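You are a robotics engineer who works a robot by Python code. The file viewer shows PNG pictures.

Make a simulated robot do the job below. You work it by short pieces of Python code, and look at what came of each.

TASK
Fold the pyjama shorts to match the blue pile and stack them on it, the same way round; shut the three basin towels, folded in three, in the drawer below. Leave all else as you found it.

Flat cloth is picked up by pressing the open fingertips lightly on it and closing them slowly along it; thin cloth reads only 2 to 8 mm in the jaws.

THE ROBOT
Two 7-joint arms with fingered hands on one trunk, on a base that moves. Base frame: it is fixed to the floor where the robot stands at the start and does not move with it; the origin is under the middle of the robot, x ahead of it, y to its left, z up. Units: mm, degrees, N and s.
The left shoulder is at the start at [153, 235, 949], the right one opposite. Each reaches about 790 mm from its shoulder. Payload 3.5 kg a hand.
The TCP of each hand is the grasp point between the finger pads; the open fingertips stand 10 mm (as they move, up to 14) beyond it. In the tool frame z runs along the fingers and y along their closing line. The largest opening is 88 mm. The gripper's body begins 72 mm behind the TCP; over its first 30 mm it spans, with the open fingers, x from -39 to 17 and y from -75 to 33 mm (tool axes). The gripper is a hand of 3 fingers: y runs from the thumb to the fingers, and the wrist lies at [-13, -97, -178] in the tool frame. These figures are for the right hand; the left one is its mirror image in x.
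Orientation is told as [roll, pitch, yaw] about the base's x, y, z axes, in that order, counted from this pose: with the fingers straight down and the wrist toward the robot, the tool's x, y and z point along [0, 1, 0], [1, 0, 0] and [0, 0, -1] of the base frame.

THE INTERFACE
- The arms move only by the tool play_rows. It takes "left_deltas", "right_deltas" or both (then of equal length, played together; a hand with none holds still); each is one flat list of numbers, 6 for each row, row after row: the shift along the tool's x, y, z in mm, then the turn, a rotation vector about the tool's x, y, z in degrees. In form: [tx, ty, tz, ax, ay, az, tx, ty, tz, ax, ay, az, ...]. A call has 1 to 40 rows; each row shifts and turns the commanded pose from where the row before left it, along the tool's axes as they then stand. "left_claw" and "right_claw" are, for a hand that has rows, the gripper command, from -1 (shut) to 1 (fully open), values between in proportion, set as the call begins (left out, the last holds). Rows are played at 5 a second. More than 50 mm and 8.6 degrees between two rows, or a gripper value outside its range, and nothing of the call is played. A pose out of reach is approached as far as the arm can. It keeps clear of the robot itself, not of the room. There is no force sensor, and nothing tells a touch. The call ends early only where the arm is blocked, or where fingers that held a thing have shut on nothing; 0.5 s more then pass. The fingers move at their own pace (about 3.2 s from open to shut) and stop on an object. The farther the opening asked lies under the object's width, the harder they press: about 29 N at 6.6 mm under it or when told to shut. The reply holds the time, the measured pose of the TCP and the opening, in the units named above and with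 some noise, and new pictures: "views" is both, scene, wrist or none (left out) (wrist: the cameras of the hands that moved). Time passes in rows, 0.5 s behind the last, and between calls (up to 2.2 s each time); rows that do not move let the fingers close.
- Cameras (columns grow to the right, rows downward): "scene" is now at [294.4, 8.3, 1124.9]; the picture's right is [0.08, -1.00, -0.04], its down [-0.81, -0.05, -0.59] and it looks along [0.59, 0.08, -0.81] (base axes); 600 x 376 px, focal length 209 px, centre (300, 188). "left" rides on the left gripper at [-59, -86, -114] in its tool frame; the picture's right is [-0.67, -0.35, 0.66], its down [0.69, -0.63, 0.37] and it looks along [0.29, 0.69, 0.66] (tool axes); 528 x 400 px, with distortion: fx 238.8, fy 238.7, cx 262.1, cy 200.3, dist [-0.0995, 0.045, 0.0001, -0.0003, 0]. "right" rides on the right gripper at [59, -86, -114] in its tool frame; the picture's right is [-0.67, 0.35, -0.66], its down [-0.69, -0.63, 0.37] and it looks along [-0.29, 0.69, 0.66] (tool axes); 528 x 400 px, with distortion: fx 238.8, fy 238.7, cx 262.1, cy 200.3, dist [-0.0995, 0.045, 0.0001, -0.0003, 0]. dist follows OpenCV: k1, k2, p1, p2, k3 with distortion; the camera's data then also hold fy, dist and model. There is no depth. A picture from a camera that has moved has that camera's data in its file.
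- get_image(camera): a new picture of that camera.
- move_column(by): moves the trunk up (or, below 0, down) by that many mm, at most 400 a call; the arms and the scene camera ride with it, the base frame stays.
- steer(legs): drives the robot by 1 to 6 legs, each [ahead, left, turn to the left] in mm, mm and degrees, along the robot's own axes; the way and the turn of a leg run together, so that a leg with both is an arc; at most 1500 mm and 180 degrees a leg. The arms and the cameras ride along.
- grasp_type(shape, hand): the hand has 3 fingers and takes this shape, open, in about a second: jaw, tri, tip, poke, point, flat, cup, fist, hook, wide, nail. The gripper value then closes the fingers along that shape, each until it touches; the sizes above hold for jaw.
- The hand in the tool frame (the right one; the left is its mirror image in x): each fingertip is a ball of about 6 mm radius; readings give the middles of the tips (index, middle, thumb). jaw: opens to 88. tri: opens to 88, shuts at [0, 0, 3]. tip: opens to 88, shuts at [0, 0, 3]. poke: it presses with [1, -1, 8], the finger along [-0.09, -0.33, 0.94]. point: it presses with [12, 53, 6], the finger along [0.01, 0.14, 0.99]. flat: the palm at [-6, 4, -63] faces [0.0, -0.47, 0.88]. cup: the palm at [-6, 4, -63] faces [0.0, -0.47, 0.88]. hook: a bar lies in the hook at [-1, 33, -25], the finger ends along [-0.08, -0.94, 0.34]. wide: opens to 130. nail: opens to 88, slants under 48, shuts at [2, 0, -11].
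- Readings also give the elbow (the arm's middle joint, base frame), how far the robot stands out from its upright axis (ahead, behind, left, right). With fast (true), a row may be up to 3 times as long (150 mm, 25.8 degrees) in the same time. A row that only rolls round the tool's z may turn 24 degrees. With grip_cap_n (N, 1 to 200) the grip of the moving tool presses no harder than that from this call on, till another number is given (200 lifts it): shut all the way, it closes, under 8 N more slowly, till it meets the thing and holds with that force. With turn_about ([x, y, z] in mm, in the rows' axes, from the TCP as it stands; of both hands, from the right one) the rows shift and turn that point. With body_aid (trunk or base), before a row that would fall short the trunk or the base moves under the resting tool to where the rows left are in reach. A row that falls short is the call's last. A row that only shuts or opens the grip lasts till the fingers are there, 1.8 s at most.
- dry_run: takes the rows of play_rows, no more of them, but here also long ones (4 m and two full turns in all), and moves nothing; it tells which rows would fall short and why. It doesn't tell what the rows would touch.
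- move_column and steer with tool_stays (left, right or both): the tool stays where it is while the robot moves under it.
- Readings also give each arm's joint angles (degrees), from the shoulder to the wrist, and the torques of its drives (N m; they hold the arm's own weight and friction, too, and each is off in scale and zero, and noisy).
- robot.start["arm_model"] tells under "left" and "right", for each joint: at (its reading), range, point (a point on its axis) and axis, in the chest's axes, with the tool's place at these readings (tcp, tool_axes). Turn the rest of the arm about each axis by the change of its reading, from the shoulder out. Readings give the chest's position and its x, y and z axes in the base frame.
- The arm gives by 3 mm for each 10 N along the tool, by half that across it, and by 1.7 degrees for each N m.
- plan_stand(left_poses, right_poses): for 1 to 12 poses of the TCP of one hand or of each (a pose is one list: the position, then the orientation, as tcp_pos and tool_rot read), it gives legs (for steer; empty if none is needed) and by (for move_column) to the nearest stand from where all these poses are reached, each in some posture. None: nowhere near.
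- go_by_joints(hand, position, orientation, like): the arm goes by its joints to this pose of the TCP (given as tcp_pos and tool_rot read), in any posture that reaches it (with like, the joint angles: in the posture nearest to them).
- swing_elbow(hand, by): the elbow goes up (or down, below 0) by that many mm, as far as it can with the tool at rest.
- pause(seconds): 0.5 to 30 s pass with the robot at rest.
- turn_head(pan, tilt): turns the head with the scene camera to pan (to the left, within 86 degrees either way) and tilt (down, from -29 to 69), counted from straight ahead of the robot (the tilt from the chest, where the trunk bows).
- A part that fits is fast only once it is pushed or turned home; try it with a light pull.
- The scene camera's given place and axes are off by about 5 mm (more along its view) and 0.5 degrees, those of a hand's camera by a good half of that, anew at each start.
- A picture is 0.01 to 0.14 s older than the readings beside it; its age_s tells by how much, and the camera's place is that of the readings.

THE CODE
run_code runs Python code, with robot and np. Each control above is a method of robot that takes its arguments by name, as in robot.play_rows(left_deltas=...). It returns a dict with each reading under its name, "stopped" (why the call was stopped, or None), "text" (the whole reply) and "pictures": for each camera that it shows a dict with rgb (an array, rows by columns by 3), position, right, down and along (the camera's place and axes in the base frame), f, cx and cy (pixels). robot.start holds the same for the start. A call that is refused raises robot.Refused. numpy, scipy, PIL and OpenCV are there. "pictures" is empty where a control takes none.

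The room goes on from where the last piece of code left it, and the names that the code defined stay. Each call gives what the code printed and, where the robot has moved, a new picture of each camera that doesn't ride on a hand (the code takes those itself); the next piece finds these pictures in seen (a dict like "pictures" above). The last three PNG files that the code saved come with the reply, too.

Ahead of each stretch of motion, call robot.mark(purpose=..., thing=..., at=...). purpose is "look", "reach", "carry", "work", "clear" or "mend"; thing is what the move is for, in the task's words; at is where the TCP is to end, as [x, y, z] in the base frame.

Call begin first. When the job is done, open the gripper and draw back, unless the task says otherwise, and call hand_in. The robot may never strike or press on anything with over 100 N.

Request:
begin()

```text
The code runs in /workdir/runs/start0.
t: 0.0
left_tcp_pos: [525.5, 195.1, 826.2]
left_tool_rot: [0.0, 0.0, 0.0]
left_opening: 87.6
left_shape: jaw
left_fingertips: [[-5.6, 48.9, 2.0], [9.2, 50.1, 3.4], [0.3, -50.2, 0.7]]
left_joint angles: [84.5, 78.4, -43.2, 134.9, 98.5, -109.1, 109.6]
left_joint torques: [8.23, 5.28, 5.37, -0.79, -0.31, -0.03, 0.03]
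left_elbow: [335.0, 476.9, 957.0]
right_tcp_pos: [481.0, -287.6, 838.5]
right_tool_rot: [0.4, 0.0, -0.2]
right_opening: 87.6
right_shape: jaw
right_fingertips: [[5.0, 48.9, 1.7], [-8.9, 50.0, 3.0], [0.0, -50.5, 1.2]]
right_joint angles: [-30.2, 109.5, 64.3, 135.5, -126.3, 76.0, -136.7]
right_joint torques: [4.82, 3.59, 5.3, -1.27, -0.23, -0.19, 0.08]
right_elbow: [193.0, -518.0, 1040.0]
trunk travel left (down, up): [-57.0, 398.0]
robot x, y, heading: [2.2, 3.2, -0.2]
stands out: [590.0, 250.0, 540.0, 590.0]
chest position: [95.6, -0.3, 955.9]
chest axes: [[0.914, 0.0001, -0.4057], [0.0, 1.0, 0.0003], [0.4057, -0.0003, 0.914]]
head pan, tilt: [5.3, 30.0]
at 0 s; pictures: scene
```

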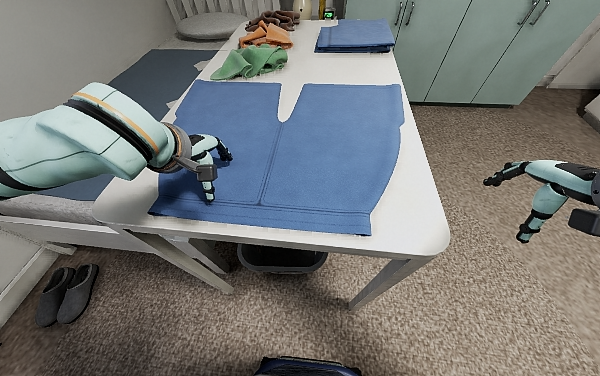

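```python
import numpy as np, cv2, json
from PIL import Image
print(robot.start.keys())
print(robot.start['text'] if 'text' in robot.start else '')
print(robot.start['arm_model'])
def save(p,name,s=2):
    im=Image.fromarray(np.asarray(p['rgb']).astype(np.uint8))
    im=im.resize((int(im.width*s),int(im.height*s)),Image.LANCZOS); im.save(name)
r=robot.get_image(camera='scene'); print(r['text']); 
p=r['pictures']['scene']; print({k:v for k,v in p.items() if k!='rgb'})
save(p,'scene.png',3)
P0=p
for c in ['left','right']:
    r=robot.get_image(camera=c); save(r['pictures'][c],c+'.png',2); print({k:v for k,v in r['pictures'][c].items() if k!='rgb'})
```

```text
dict_keys(['stopped', 'text', 't', 'left_tcp_pos', 'left_tool_rot', 'left_opening', 'left_shape', 'left_fingertips', 'left_joint angles', 'left_joint torques', 'left_elbow', 'right_tcp_pos', 'right_tool_rot', 'right_opening', 'right_shape', 'right_fingertips', 'right_joint angles', 'right_joint torques', 'right_elbow', 'trunk travel left (down, up)', 'robot x, y, heading', 'stands out', 'chest position', 'chest axes', 'head pan, tilt', 'pictures', 'arm_model'])
t: 0.0
left_tcp_pos: [525.5, 195.1, 826.2]
left_tool_rot: [0.0, 0.0, 0.0]
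left_opening: 87.6
left_shape: jaw
left_fingertips: [[-5.6, 48.9, 2.0], [9.2, 50.1, 3.4], [0.3, -50.2, 0.7]]
left_joint angles: [84.5, 78.4, -43.2, 134.9, 98.5, -109.1, 109.6]
left_joint torques: [8.23, 5.28, 5.37, -0.79, -0.31, -0.03, 0.03]
left_elbow: [335.0, 476.9, 957.0]
right_tcp_pos: [481.0, -287.6, 838.5]
right_tool_rot: [0.4, 0.0, -0.2]
right_opening: 87.6
right_shape: jaw
right_fingertips: [[5.0, 48.9, 1.7], [-8.9, 50.0, 3.0], [0.0, -50.5, 1.2]]
right_joint angles: [-30.2, 109.5, 64.3, 135.5, -126.3, 76.0, -136.7]
right_joint torques: [4.82, 3.59, 5.3, -1.27, -0.23, -0.19, 0.08]
right_elbow: [193.0, -518.0, 1040.0]
trunk travel left (down, up): [-57.0, 398.0]
robot x, y, heading: [2.2, 3.2, -0.2]
stands out: [590.0, 250.0, 540.0, 590.0]
chest position: [95.6, -0.3, 955.9]
chest axes: [[0.914, 0.0001, -0.4057], [0.0, 1.0, 0.0003], [0.4057, -0.0003, 0.914]]
head pan, tilt: [5.3, 30.0]
{'left': {'at': [84.51, 78.43, -43.21, 134.93, 98.47, -109.09, 109.63], 'range': [[-66.0, 170.0], [-23.0, 147.0], [-147.0, 147.0], [2.0, 144.0], [-164.0, 164.0], [-164.0, 164.0], [-172.0, 172.0]], 'point': [[35.5, 173.3, -0.1], [55.2, 235.4, 17.1], [98.4, 312.2, 36.8], [218.4, 476.9, 98.2], [253.9, 395.7, 135.0], [279.7, 208.4, 180.0], [327.9, 208.3, 153.5]], 'axis': [[0.0012, -0.9554, -0.2953], [0.0914, -0.2939, 0.9515], [-0.478, -0.8511, -0.217], [0.5741, -0.1158, -0.8105], [-0.1331, 0.9636, -0.2319], [-0.8317, 0.2903, -0.4733], [-0.8759, 0.0003, 0.4826]], 'slides': [False, False, False, False, False, False, False], 'tcp': [440.9, 195.6, 57.4], 'tool_axes': [[-0.0002, 1.0, -0.001], [0.9125, 0.0006, 0.4091], [0.4091, -0.0008, -0.9125]]}, 'right': {'at': [-30.18, 109.47, 64.31, 135.47, -126.32, 76.0, -136.73], 'range': [[-66.0, 170.0], [-23.0, 147.0], [-147.0, 147.0], [2.0, 144.0], [-164.0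, 164.0], [-164.0, 164.0], [-172.0, 172.0]], 'point': [[35.4, -172.7, 0.0], [25.4, -239.3, 2.5], [27.1, -324.6, 32.2], [54.8, -517.9, 116.7], [123.9, -458.5, 146.7], [233.8, -300.4, 173.2], [282.0, -300.3, 146.7]], 'axis': [[-0.0014, -0.9553, 0.2958], [-0.8665, 0.1488, 0.4764], [0.0184, -0.9443, 0.3284], [-0.5646, 0.2613, 0.7829], [0.5655, 0.8134, 0.1363], [0.153, 0.6354, -0.7568], [0.8762, 0.0022, -0.482]], 'slides': [False, False, False, False, False, False, False], 'tcp': [395.0, -287.1, 50.7], 'tool_axes': [[0.0012, 1.0, 0.0067], [0.9122, -0.0038, 0.4097], [0.4097, 0.0056, -0.9122]]}}
taken
{'position': array([ 294.4,    8.3, 1124.9]), 'right': array([ 0.0841, -0.9957, -0.0376]), 'down': array([-0.806 , -0.0458, -0.5902]), 'along': array([ 0.5859,  0.08  , -0.8064]), 'f': 209.4, 'cx': 300.0, 'cy': 188.0, 'age_s': 0.034}
{'position': array([440.6, 136.5, 940.1]), 'right': array([-0.3495, -0.6697, -0.6553]), 'down': array([-0.6297,  0.6858, -0.3652]), 'along': array([ 0.6939,  0.2849, -0.6613]), 'f': 238.8, 'cx': 262.1, 'cy': 200.3, 'fy': 238.7, 'dist': array([-0.0995,  0.045 ,  0.0001, -0.0003,  0.    ]), 'model': 'radial', 'age_s': 0.026}
{'position': array([ 395.9, -228.6,  953.3]), 'right': array([ 0.3457, -0.6758,  0.6511]), 'down': array([-0.6329, -0.6801, -0.3699]), 'along': array([ 0.6927, -0.2842, -0.6628]), 'f': 238.8, 'cx': 262.1, 'cy': 200.3, 'fy': 238.7, 'dist': array([-0.0995,  0.045 ,  0.0001, -0.0003,  0.    ]), 'model': 'radial', 'age_s': 0.046}
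at 0 s; pictures: scene.png, left.png, right.png
```

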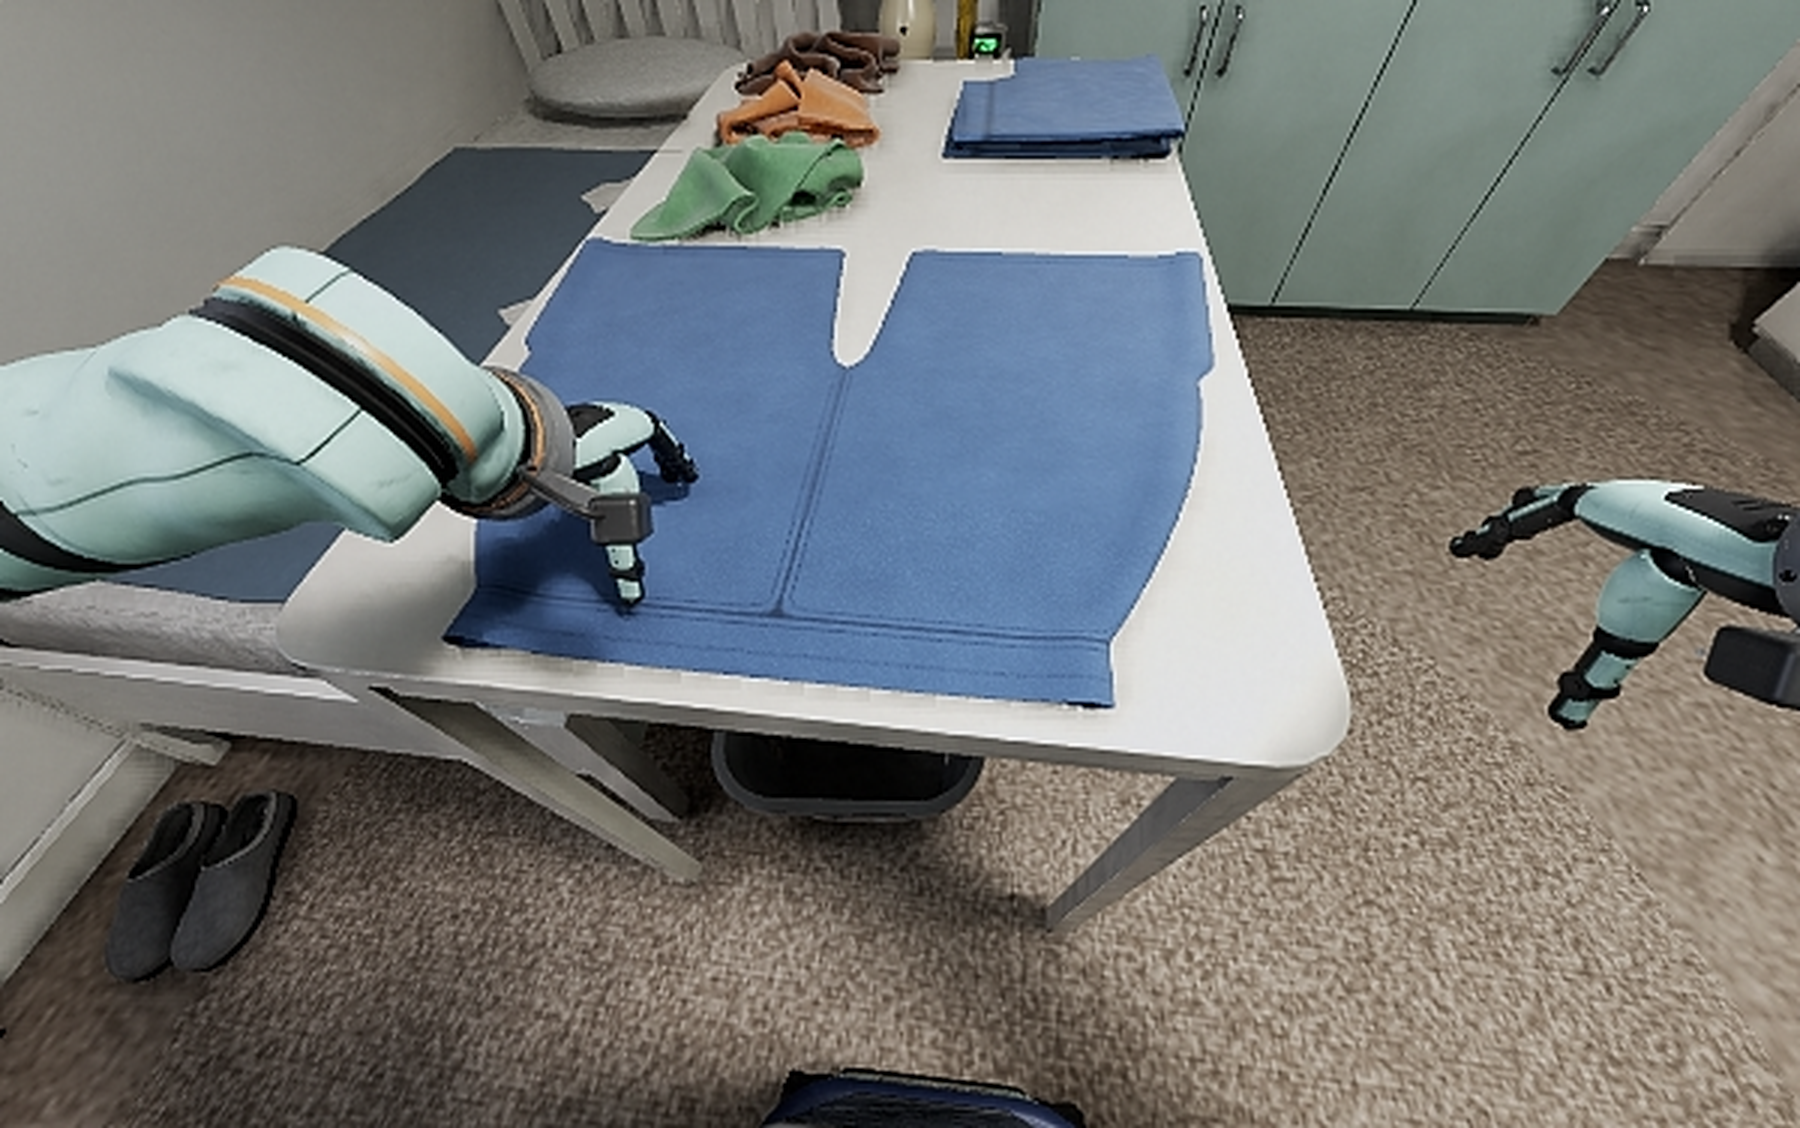

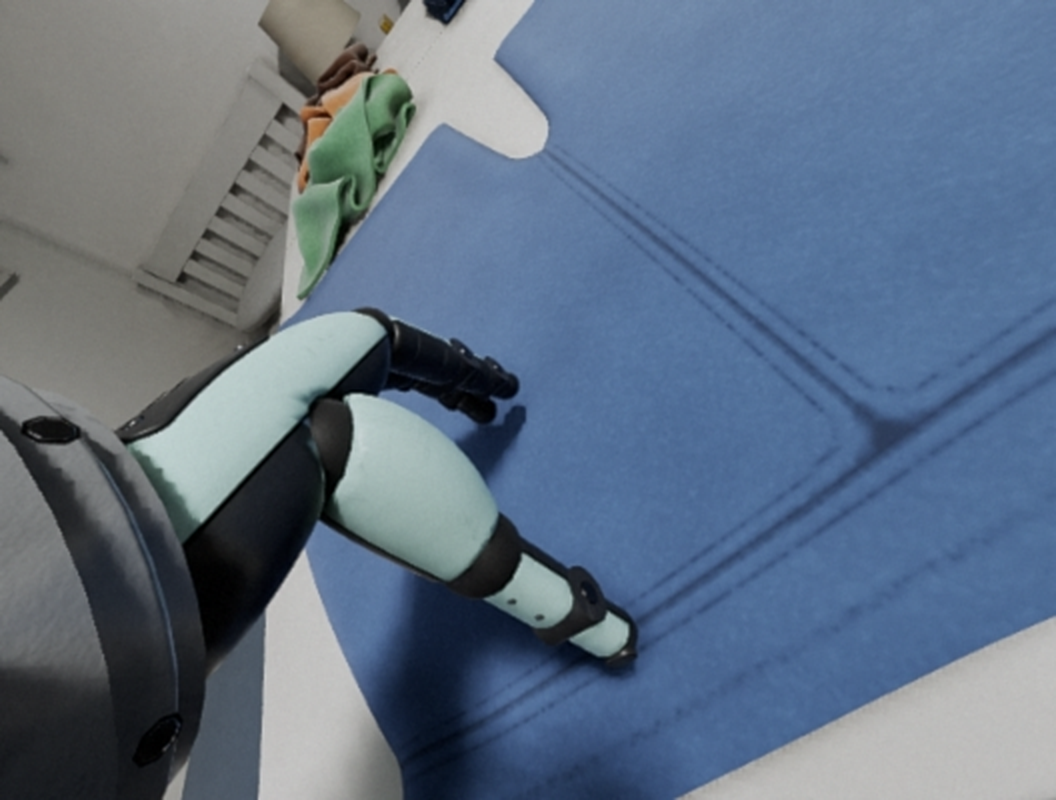

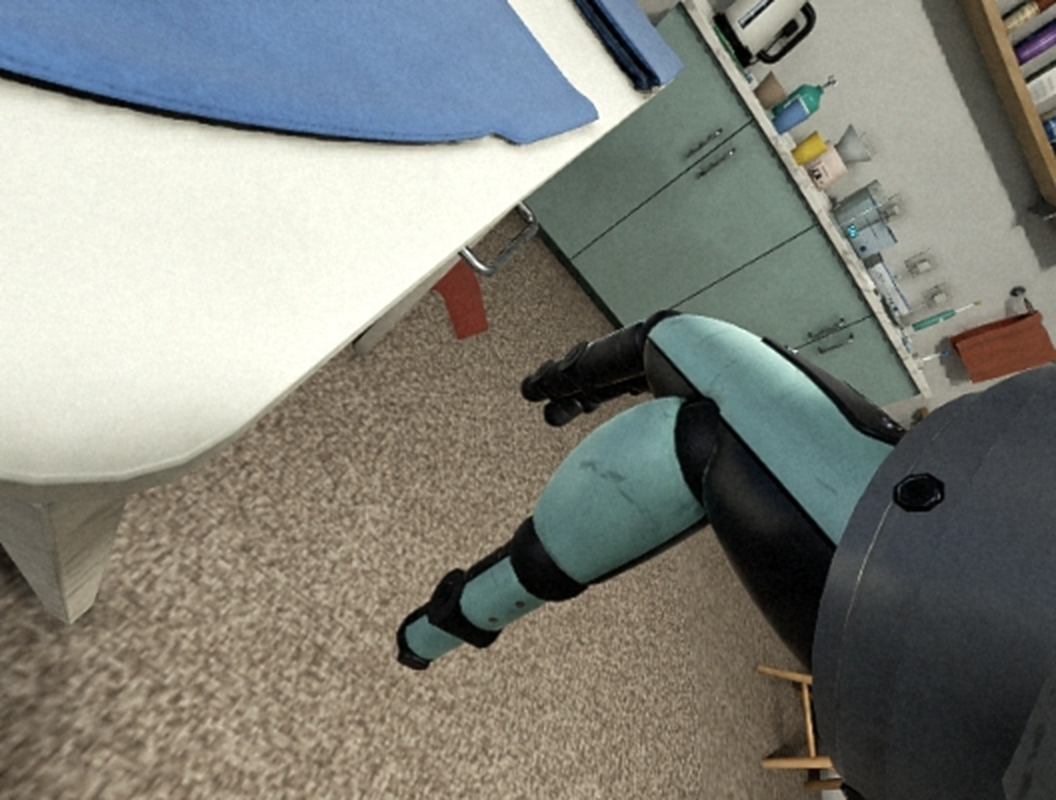

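```python
from scipy.spatial.transform import Rotation as Rot
def ray(p,u,v):
    fx=p['f']; fy=p.get('fy',fx)
    if 'dist' in p:
        K=np.array([[fx,0,p['cx']],[0,fy,p['cy']],[0,0,1]])
        x,y=cv2.undistortPoints(np.array([[[u,v]]],float),K,np.array(p['dist'],float))[0,0]
    else:
        x=(u-p['cx'])/fx; y=(v-p['cy'])/fy
    d=np.array(p['along'])+x*np.array(p['right'])+y*np.array(p['down'])
    return np.array(p['position'],float), d/np.linalg.norm(d)
def onz(p,u,v,z):
    o,d=ray(p,u,v); return o+d*(z-o[2])/d[2]
def proj(p,X):
    X=np.asarray(X,float); D=X-np.array(p['position'])
    a=D@np.array(p['along']); x=D@np.array(p['right'])/a; y=D@np.array(p['down'])/a
    if 'dist' in p:
        k=p['dist']; r2=x*x+y*y; s=1+k[0]*r2+k[1]*r2*r2
        x,y=x*s+2*k[2]*x*y+k[3]*(r2+2*x*x), y*s+k[2]*(r2+2*y*y)+2*k[3]*x*y
    u=p['cx']+p['f']*x; v=p['cy']+p.get('fy',p['f'])*y
    u=np.where(a>1,u,-1e4)
    return np.stack([u,v],-1)
def tri(obs):
    A=np.zeros((3,3)); b=np.zeros(3); rs=[]
    for p,u,v in obs:
        o,d=ray(p,u,v); M=np.eye(3)-np.outer(d,d); A+=M; b+=M@o; rs.append((o,M))
    X=np.linalg.solve(A,b)
    return X.round(1),[round(float(np.linalg.norm(M@(X-o))),1) for o,M in rs]
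PL0=robot.get_image(camera='left')['pictures']['left']; PR0=robot.get_image(camera='right')['pictures']['right']
c=lambda a,s:(a+.5)/s-.5
print(tri([(P0,c(780,3),c(611,3)),(PL0,c(888,2),c(432,2))]))
print(tri([(P0,c(848,3),c(366,3)),(PL0,c(543,2),c(150,2))]))
print(tri([(P0,c(1200,3),c(253,3)),(PR0,c(598,2),c(120,2))]))
print(tri([(P0,c(912,3),c(252,3)),(PL0,c(496,2),c(58,2))]))
print(tri([(P0,c(843,3),c(250,3)),(PL0,c(443,2),c(124,2))]))
print(tri([(P0,c(1199,3),c(381,3)),(PR0,c(494,2),c(135,2))]))
def crop(p,box,name,s=6):
    im=Image.fromarray(np.asarray(p['rgb']).astype(np.uint8)).crop(box)
    im=im.resize((int(im.width*s),int(im.height*s)),Image.BICUBIC); im.save(name)
crop(P0,(190,0,420,100),'crop.png',7)
```

```text
(array([485.6, 111.9, 804. ]), [3.3, 3.3])
(array([739.4, 103.7, 796.3]), [0.2, 0.2])
(array([ 922.9, -218.6,  798.7]), [1.0, 1.0])
(array([916.3,  61.7, 801.8]), [0.5, 0.5])
(array([921.7, 132.9, 801.3]), [0.2, 0.2])
(array([ 726. , -181.2,  797.1]), [1.5, 1.5])
at 0 s; pictures: crop.png
```

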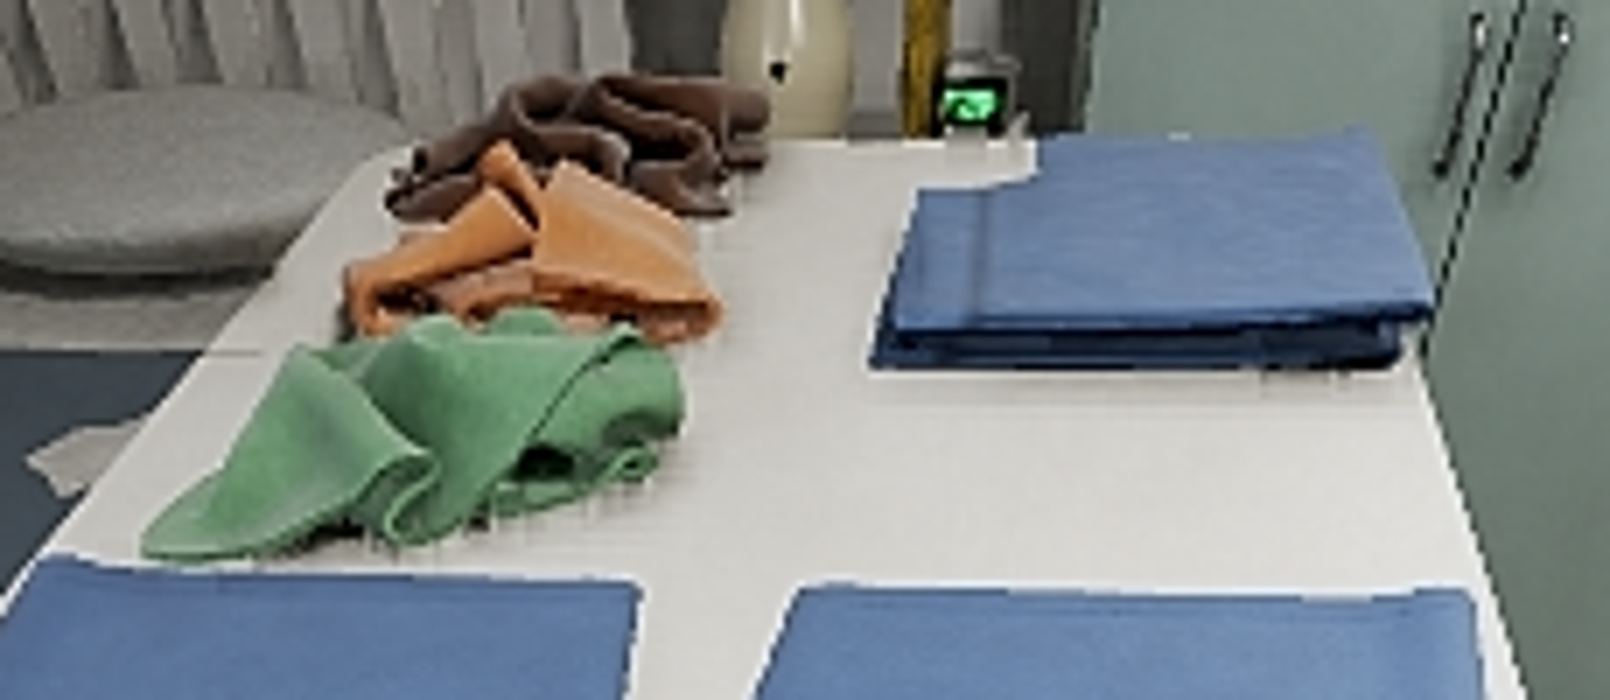

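```python
def ortho(p,z,xr,yr,name=None,s=1.0,grid=100):
    # image: up = +x, left = +y
    H=int((xr[1]-xr[0])*s); W=int((yr[1]-yr[0])*s)
    X=xr[1]-(np.arange(H)+.5)/s; Y=yr[1]-(np.arange(W)+.5)/s
    G=np.stack(np.broadcast_arrays(X[:,None],Y[None,:],np.full((1,1),z,float)),-1)
    uv=proj(p,G).astype(np.float32)
    im=cv2.remap(np.asarray(p['rgb']).astype(np.uint8),uv[...,0],uv[...,1],cv2.INTER_CUBIC)
    raw=im.copy()
    if grid:
        ov=im.copy()
        for x in range(int(np.ceil(xr[0]/grid))*grid,int(xr[1])+1,grid):
            r=int((xr[1]-x)*s); cv2.line(ov,(0,r),(W,r),(255,255,0),1); cv2.putText(im,str(x),(2,r-2),0,.45,(255,0,0),1); cv2.putText(ov,str(x),(2,r-2),0,.45,(255,0,0),1)
        for y in range(int(np.ceil(yr[0]/grid))*grid,int(yr[1])+1,grid):
            cc=int((yr[1]-y)*s); cv2.line(ov,(cc,0),(cc,H),(255,255,0),1); cv2.putText(im,str(y),(cc+2,12),0,.45,(255,0,0),1); cv2.putText(ov,str(y),(cc+2,12),0,.45,(255,0,0),1)
        im=cv2.addWeighted(im,.6,ov,.4,0)
    if name: Image.fromarray(im).save(name)
    return raw
ortho(P0,797,(350,2100),(-400,600),'top.png',s=0.9);
```

```text
at 0 s; pictures: top.png
```

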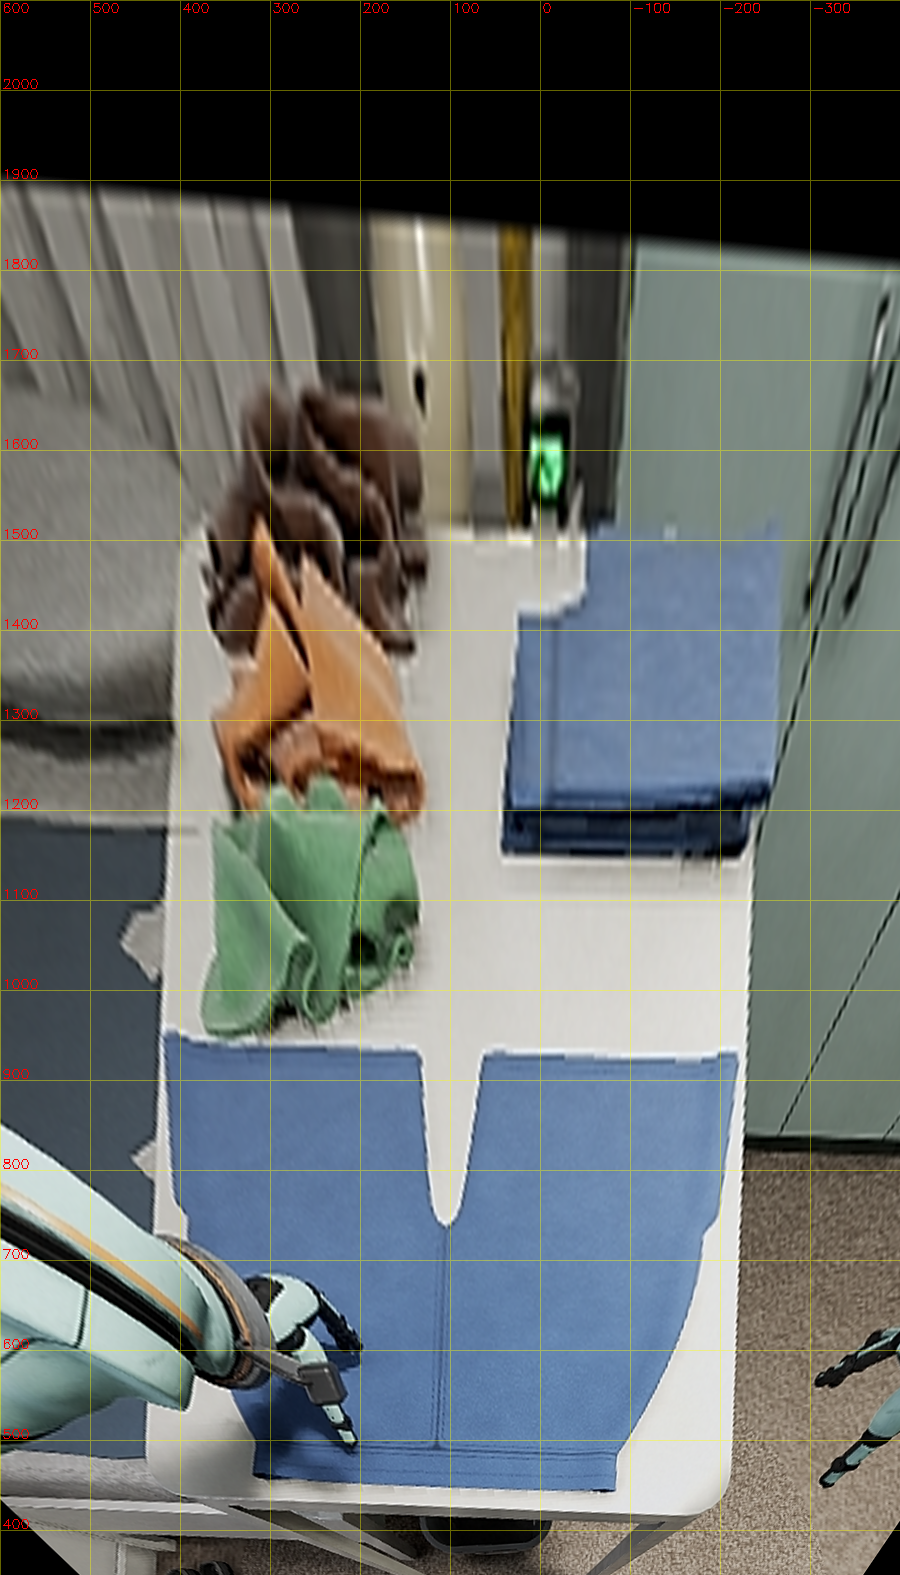

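```python
ortho(P0,0,(-500,2600),(-2200,1200),'floor.png',s=0.35,grid=250);
ortho(PR0,0,(-500,2600),(-2600,800),'floor2.png',s=0.35,grid=250);
crop(PR0,(180,0,400,190),'crop.png',6)
```

```text
at 0 s; pictures: floor.png, floor2.png, crop.png
```

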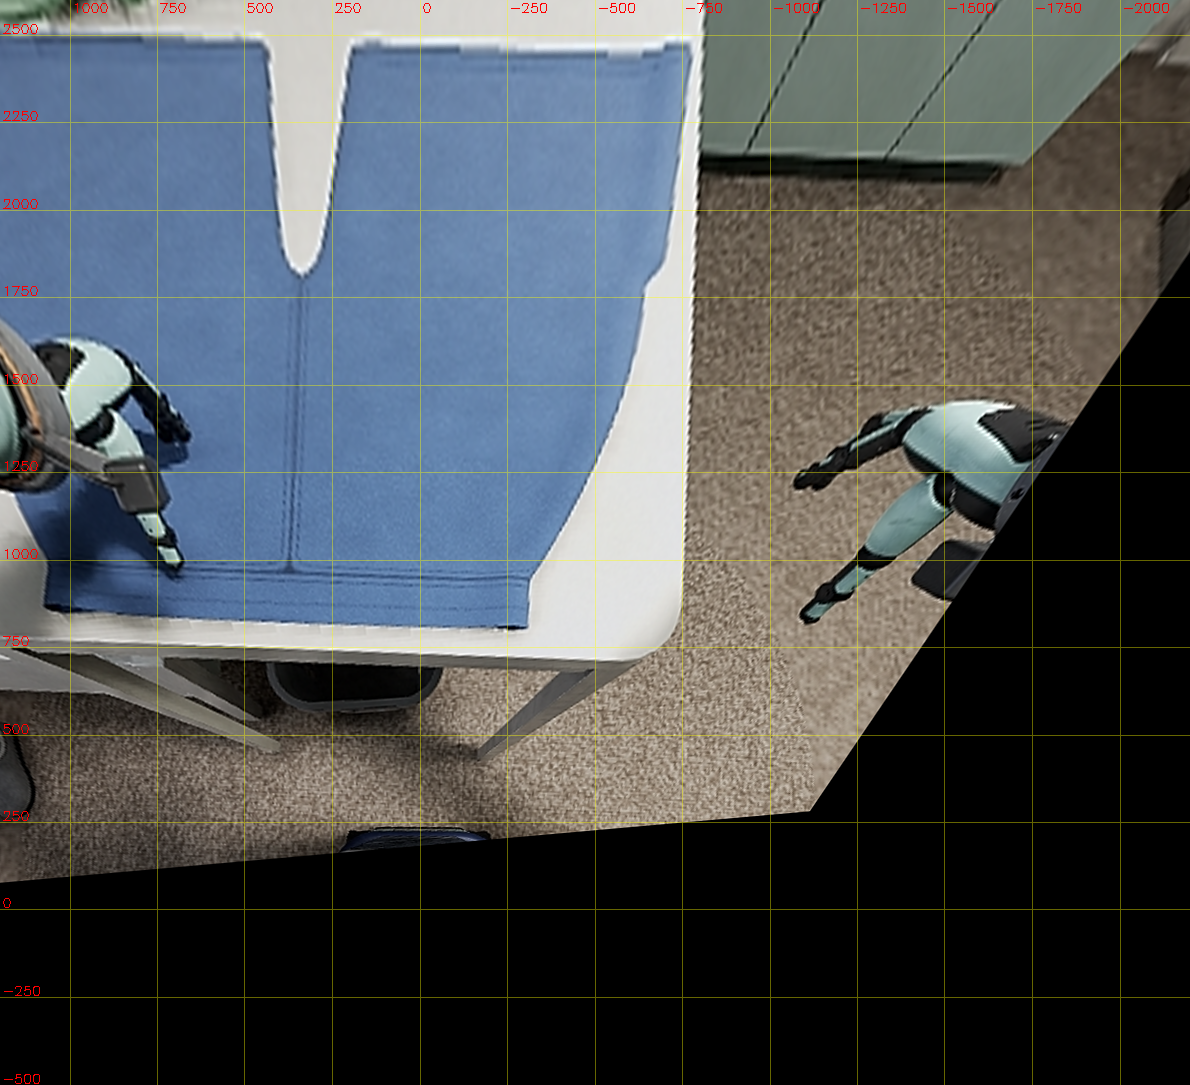

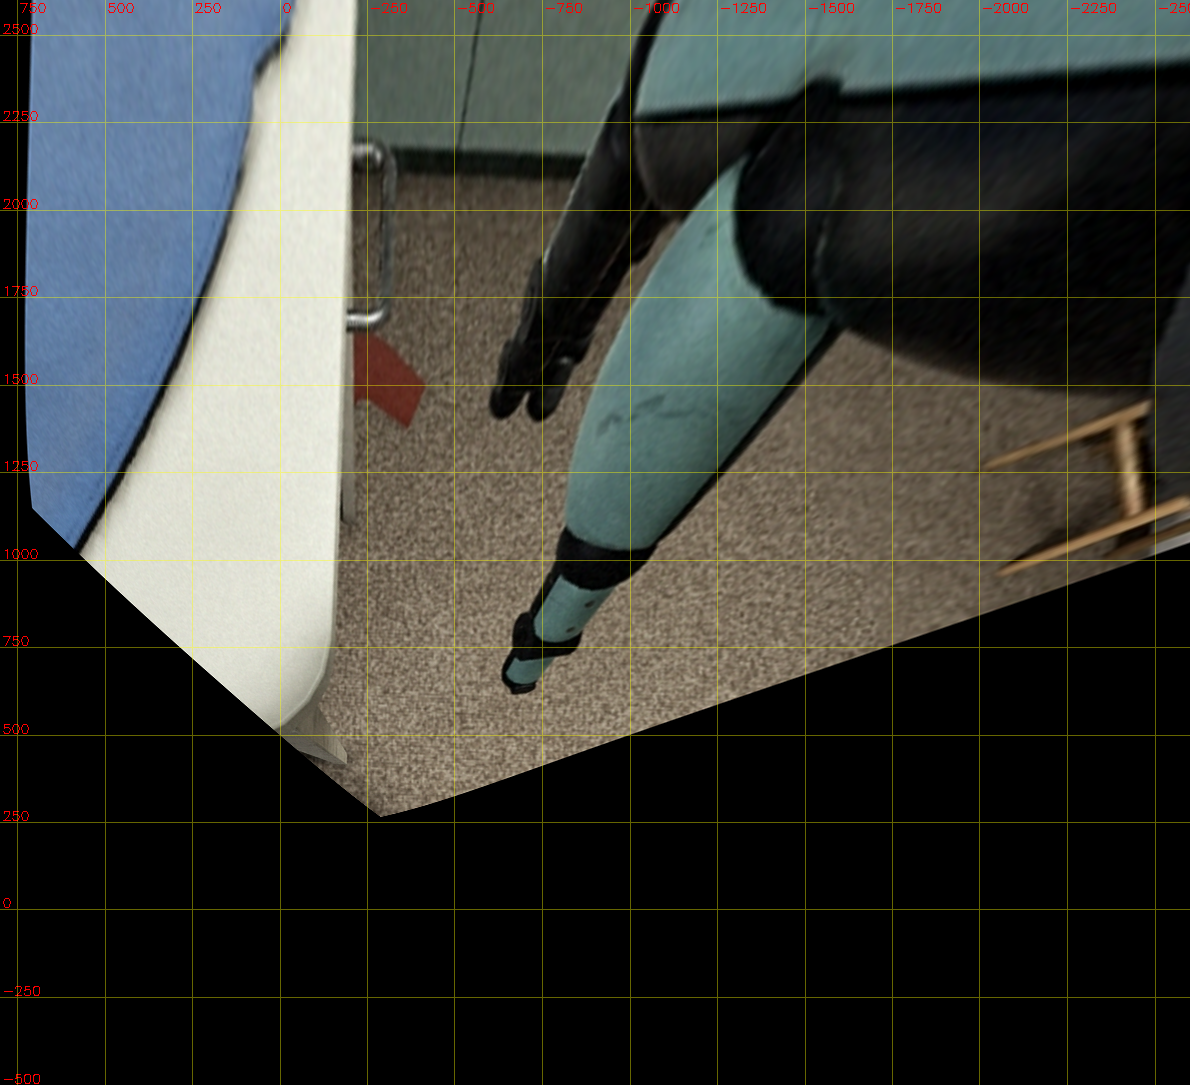

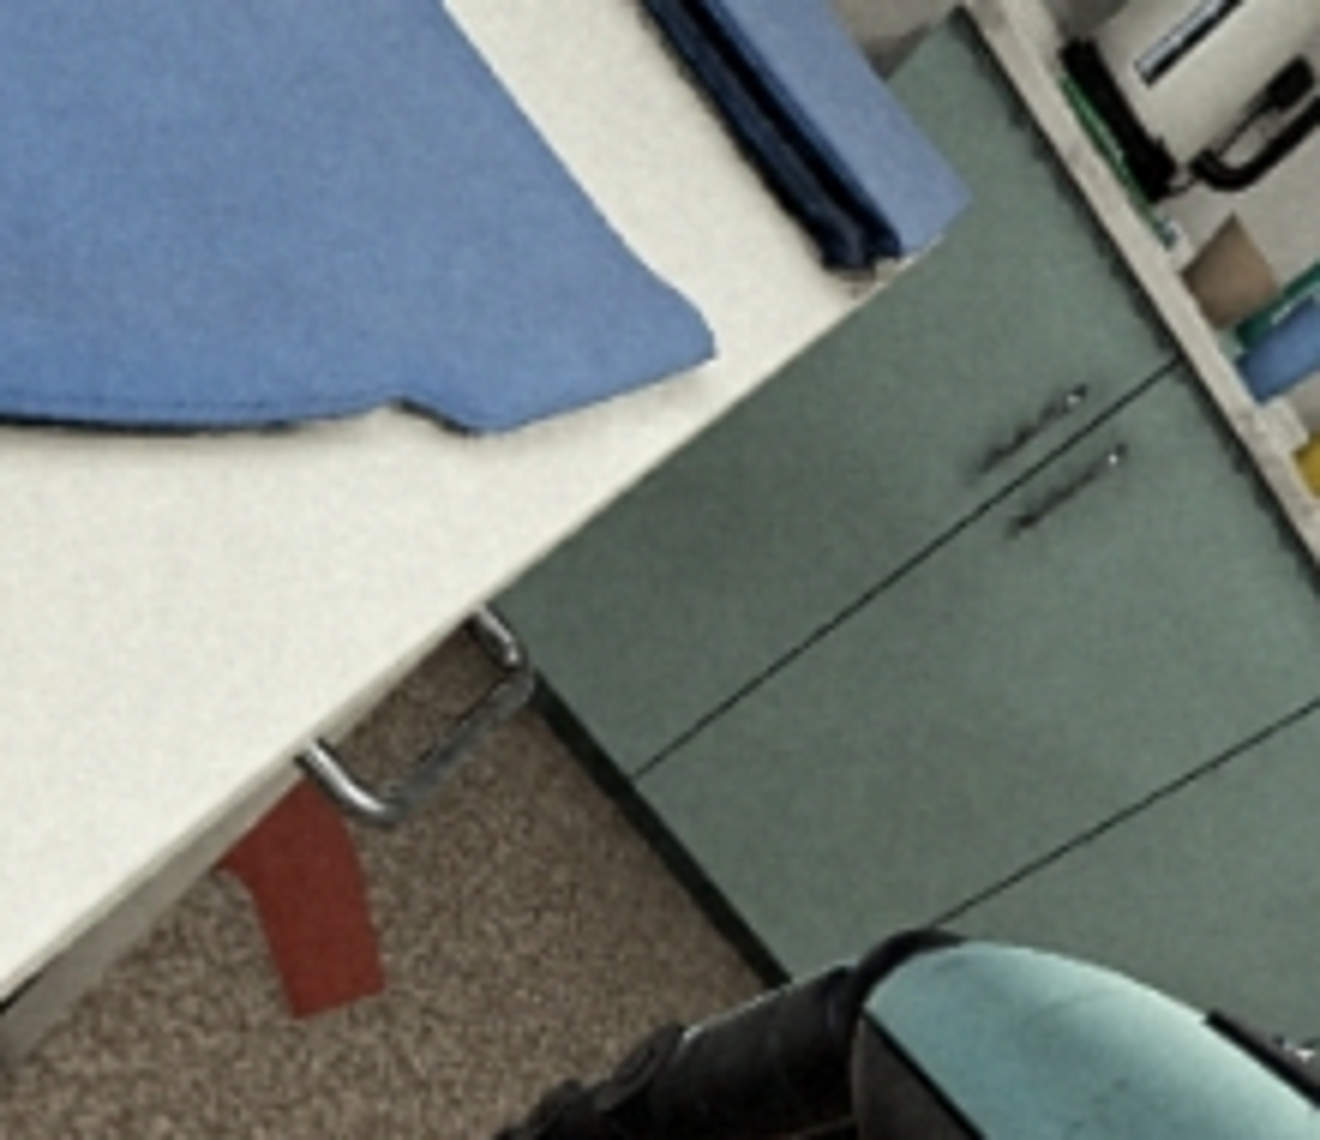

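```python
def st(r):
    global R
    R=r
    ks=['t','stopped','left_tcp_pos','left_tool_rot','left_opening','right_tcp_pos','right_tool_rot','right_opening','robot x, y, heading']
    print(' | '.join(f"{k}: {r.get(k)}" for k in ks))
robot.mark(purpose='look',thing='blue pile and the way to the long side of the table',at=[525,195,1000])
r=robot.move_column(by=180); print(r['text']); R=r
P1=robot.get_image(camera='scene')['pictures']['scene']; save(P1,'s1.png',2.5)
r=robot.turn_head(pan=-70,tilt=40); P2=r['pictures']['scene']; save(P2,'s2.png',2)
```

```text
t: 2.7
left_tcp_pos: [526.4, 195.4, 1003.6]
left_tool_rot: [0.1, 0.4, -0.1]
left_opening: 87.6
left_shape: jaw
left_fingertips: [[-5.6, 48.9, 2.0], [9.2, 50.1, 3.4], [0.3, -50.2, 0.7]]
left_joint angles: [74.9, 67.3, -58.3, 116.2, 85.5, -93.5, 95.1]
left_joint torques: [11.17, 5.33, 6.54, 0.18, -0.18, -0.02, 0.03]
left_elbow: [279.0, 454.0, 1166.0]
right_tcp_pos: [482.6, -287.4, 1017.2]
right_tool_rot: [0.4, 0.0, -0.1]
right_opening: 87.6
right_shape: jaw
right_fingertips: [[5.0, 48.9, 1.7], [-8.9, 50.0, 3.0], [0.0, -50.5, 1.2]]
right_joint angles: [-27.7, 143.8, 23.6, 118.5, -110.0, 32.5, -114.3]
right_joint torques: [8.87, 2.76, 3.84, -2.3, -0.17, -0.06, 0.06]
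right_elbow: [177.0, -418.0, 1362.0]
trunk travel left (down, up): [-237.0, 218.0]
robot x, y, heading: [2.2, 3.2, -0.2]
stands out: [590.0, 230.0, 520.0, 490.0]
chest position: [12.2, -0.1, 1160.4]
chest axes: [[0.9916, 0.0, -0.1295], [0.0, 1.0, 0.0001], [0.1295, -0.0001, 0.9916]]
head pan, tilt: [5.3, 30.0]
at 5 s; pictures: scene, s1.png, s2.png
```

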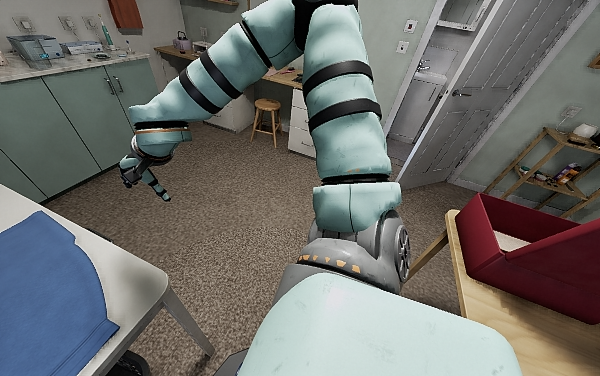

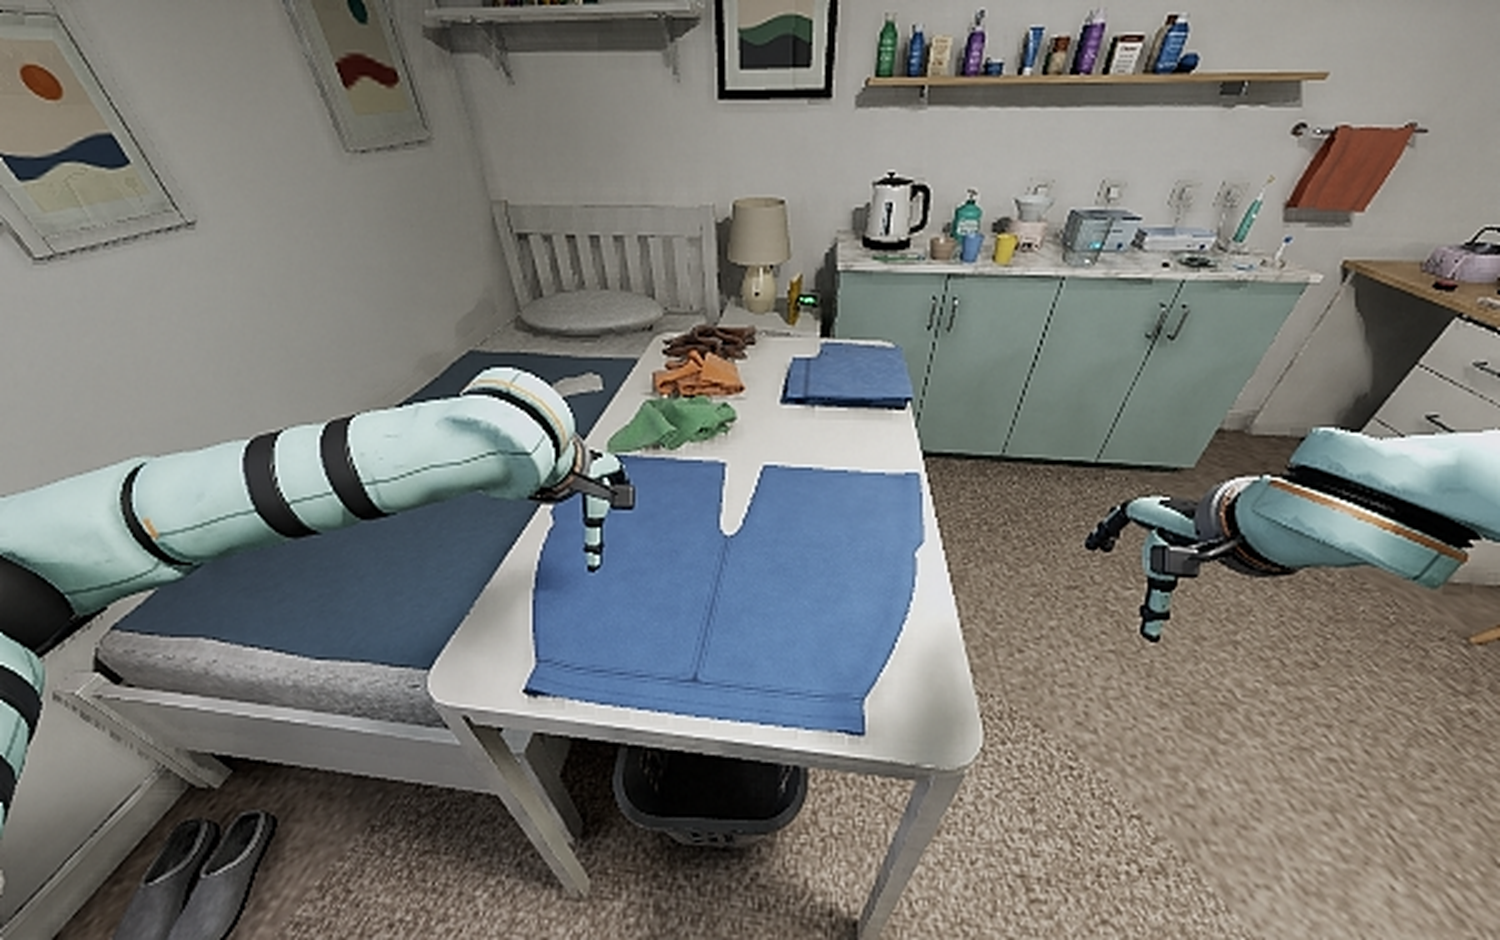

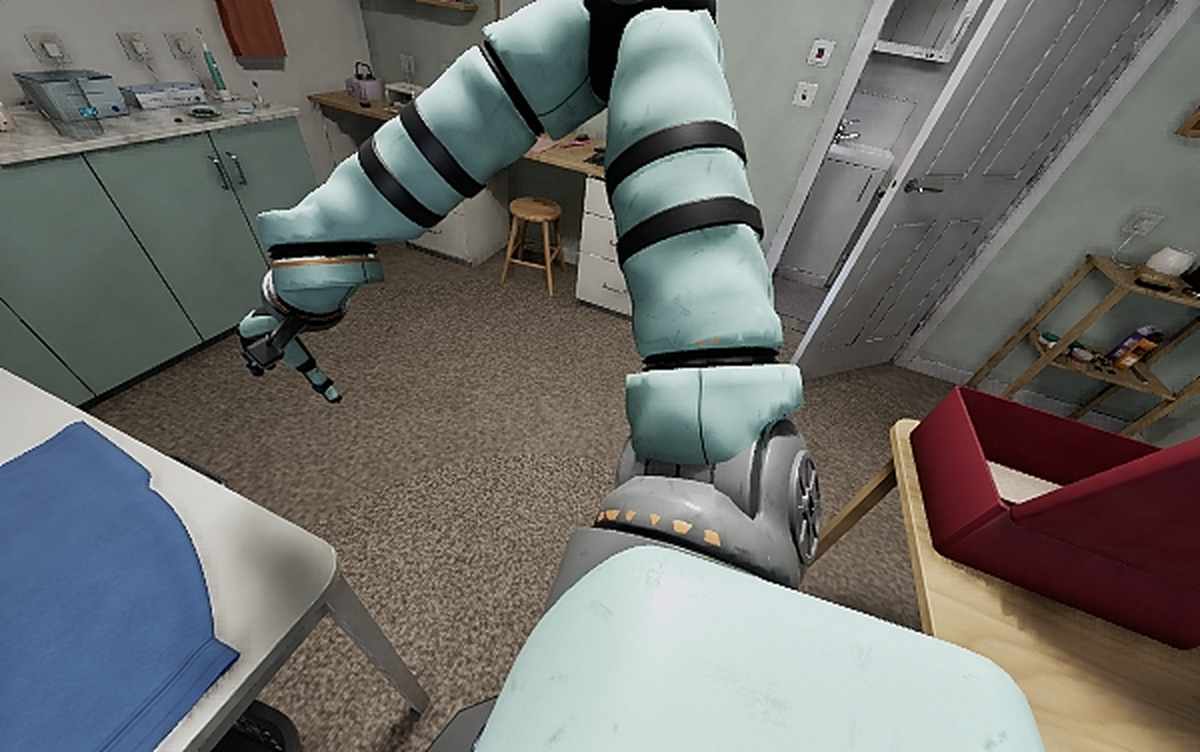

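```python
print({k:v for k,v in P2.items() if k!='rgb'})
for z in (450,600,750):
    print(z,[onz(P2,u/2,v/2,z).round() for u,v in [(892,425),(925,630),(915,420)]])
print('door',onz(P2,790/2,380/2,0),onz(P2,895/2,362/2,0))
ortho(P1,797,(350,1700),(-400,600),'top.png',s=0.9);
crop(P1,(230,115,390,190),'crop.png',10)
```

```text
{'position': array([  89.1,  -82.6, 1371.4]), 'right': array([-0.9321, -0.3413,  0.121 ]), 'down': array([-0.3161,  0.604 , -0.7317]), 'along': array([ 0.1767, -0.7202, -0.6709]), 'f': 209.4, 'cx': 300.0, 'cy': 188.0, 'age_s': 0.027}
450 [array([ -610., -1299.,   450.]), array([-577., -641.,  450.]), array([ -693., -1364.,   450.])]
600 [array([ -496., -1101.,   600.]), array([-469., -550.,  600.]), array([ -566., -1155.,   600.])]
750 [array([-383., -903.,  750.]), array([-360., -459.,  750.]), array([-438., -947.,  750.])]
door [ -459.44713276 -1996.13243668     0.        ] [-1.05770324e+03 -2.47933818e+03  2.27373675e-13]
at 5 s; pictures: top.png, crop.png
```

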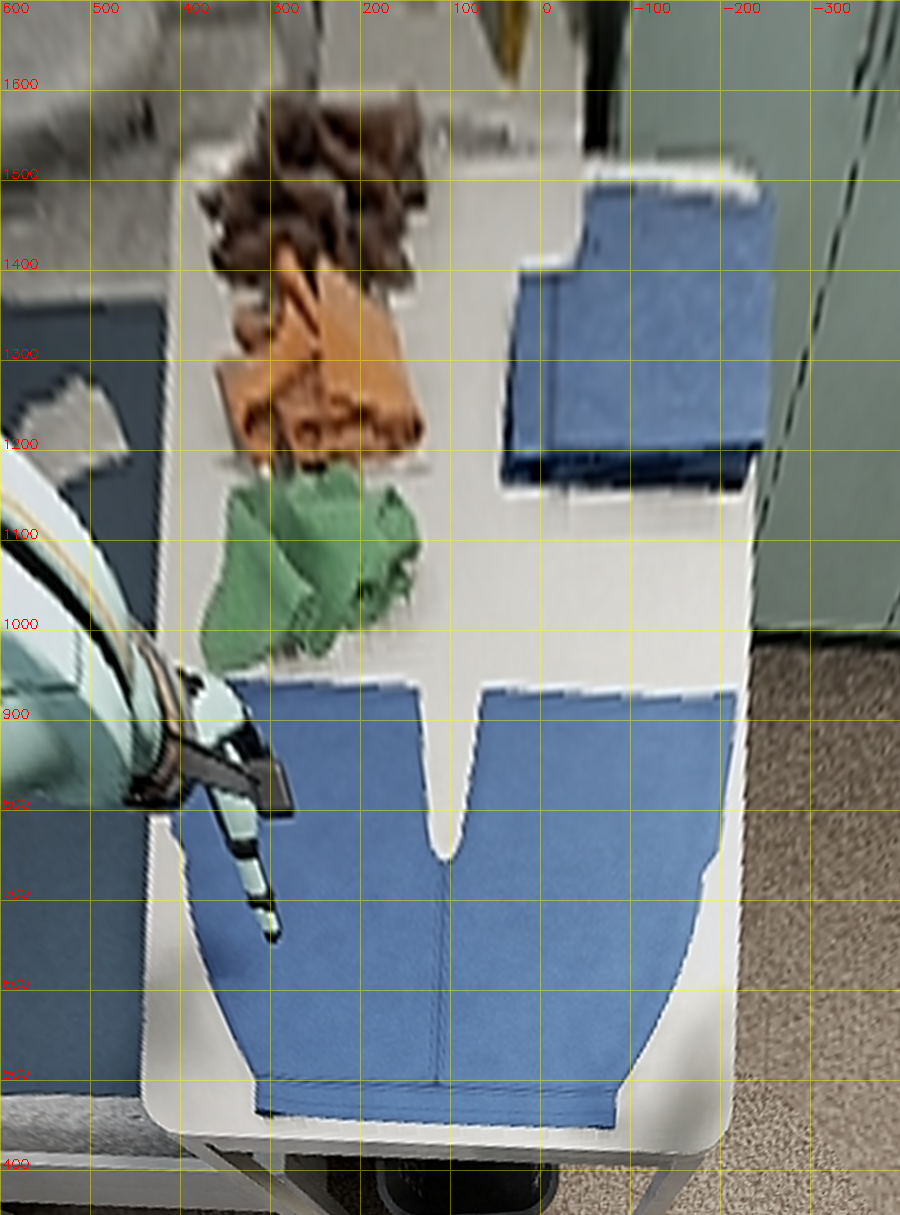

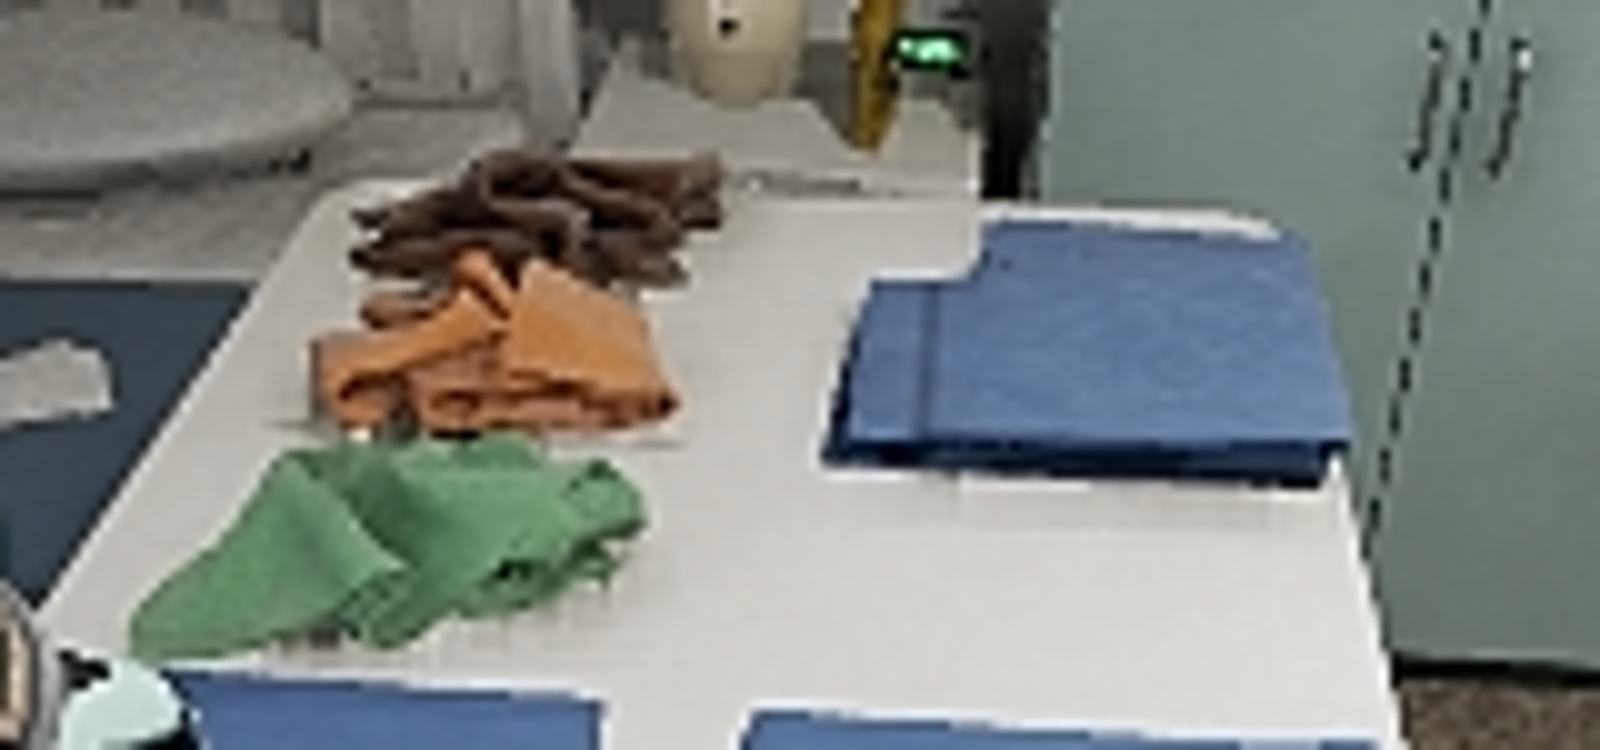

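```python
from scipy.optimize import least_squares
AM=robot.start['arm_model']
R0=np.array([[0,1,0],[1,0,0],[0,0,-1]],float).T   # columns: tool axes
def rpy2R(rpy): return Rot.from_euler('xyz',rpy,degrees=True).as_matrix()@R0
def R2rpy(M): return Rot.from_matrix(M@R0.T).as_euler('xyz',degrees=True)
def rodr(a,t):
    K=np.array([[0,-a[2],a[1]],[a[2],0,-a[0]],[-a[1],a[0],0]]); return np.eye(3)+np.sin(t)*K+(1-np.cos(t))*K@K
def fk(h,q):
    m=AM[h]; Rr=np.eye(3); t=np.zeros(3); pts=[]
    for i in range(7):
        p=np.array(m['point'][i]); a=np.array(m['axis'][i]); a=a/np.linalg.norm(a)
        pts.append(Rr@p+t)
        Ri=rodr(a,np.radians(q[i]-m['at'][i]))
        t=t+Rr@(p-Ri@p); Rr=Rr@Ri
    return Rr@np.array(m['tcp'])+t, Rr@np.array(m['tool_axes']).T, np.array(pts)
def chest(r): return np.array(r['chest position']), np.array(r['chest axes']).T
for h in ('left','right'):
    cp,cR=chest(R); p,M,pts=fk(h,R[h+'_joint angles']); print(cp+cR@p, R2rpy(cR@M), cp+cR@pts[3], cp+cR@pts[1])
# mirror check
q=np.array(R['left_joint angles'])
for sg in ([1,1,-1,1,-1,-1,-1],[-1,1,-1,1,-1,-1,-1]):
    print(fk('right',q*np.array(sg))[0],fk('left',q)[0])
print(robot.plan_stand(left_poses=[[470,300,800,0,0,88]],right_poses=[[930,390,800,0,0,88]]))
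```

```text
[ 522.2245928   195.76544364 1005.76664714] [ 0.11632929  0.271351   -0.08790613] [ 278.2960628   453.91593666 1165.78563575] [  68.15495821  236.26500184 1167.20594827]
[ 478.75299706 -287.13931627 1019.88255027] [ 0.44389434 -0.32235658 -0.16491016] [ 175.97930512 -418.04051038 1360.90047969] [  38.41136843 -239.52326408 1159.07704196]
[  34.89585101 -302.44146031  349.46788924] [525.74648605 195.85671343 -87.30210628]
[ 183.86210893 -465.53460785 -176.54404819] [525.74648605 195.85671343 -87.30210628]
{'stopped': None, 'text': 'legs: None\nby: None', 'legs': None, 'by': None, 'pictures': {}}
at 5 s; pictures: scene
```

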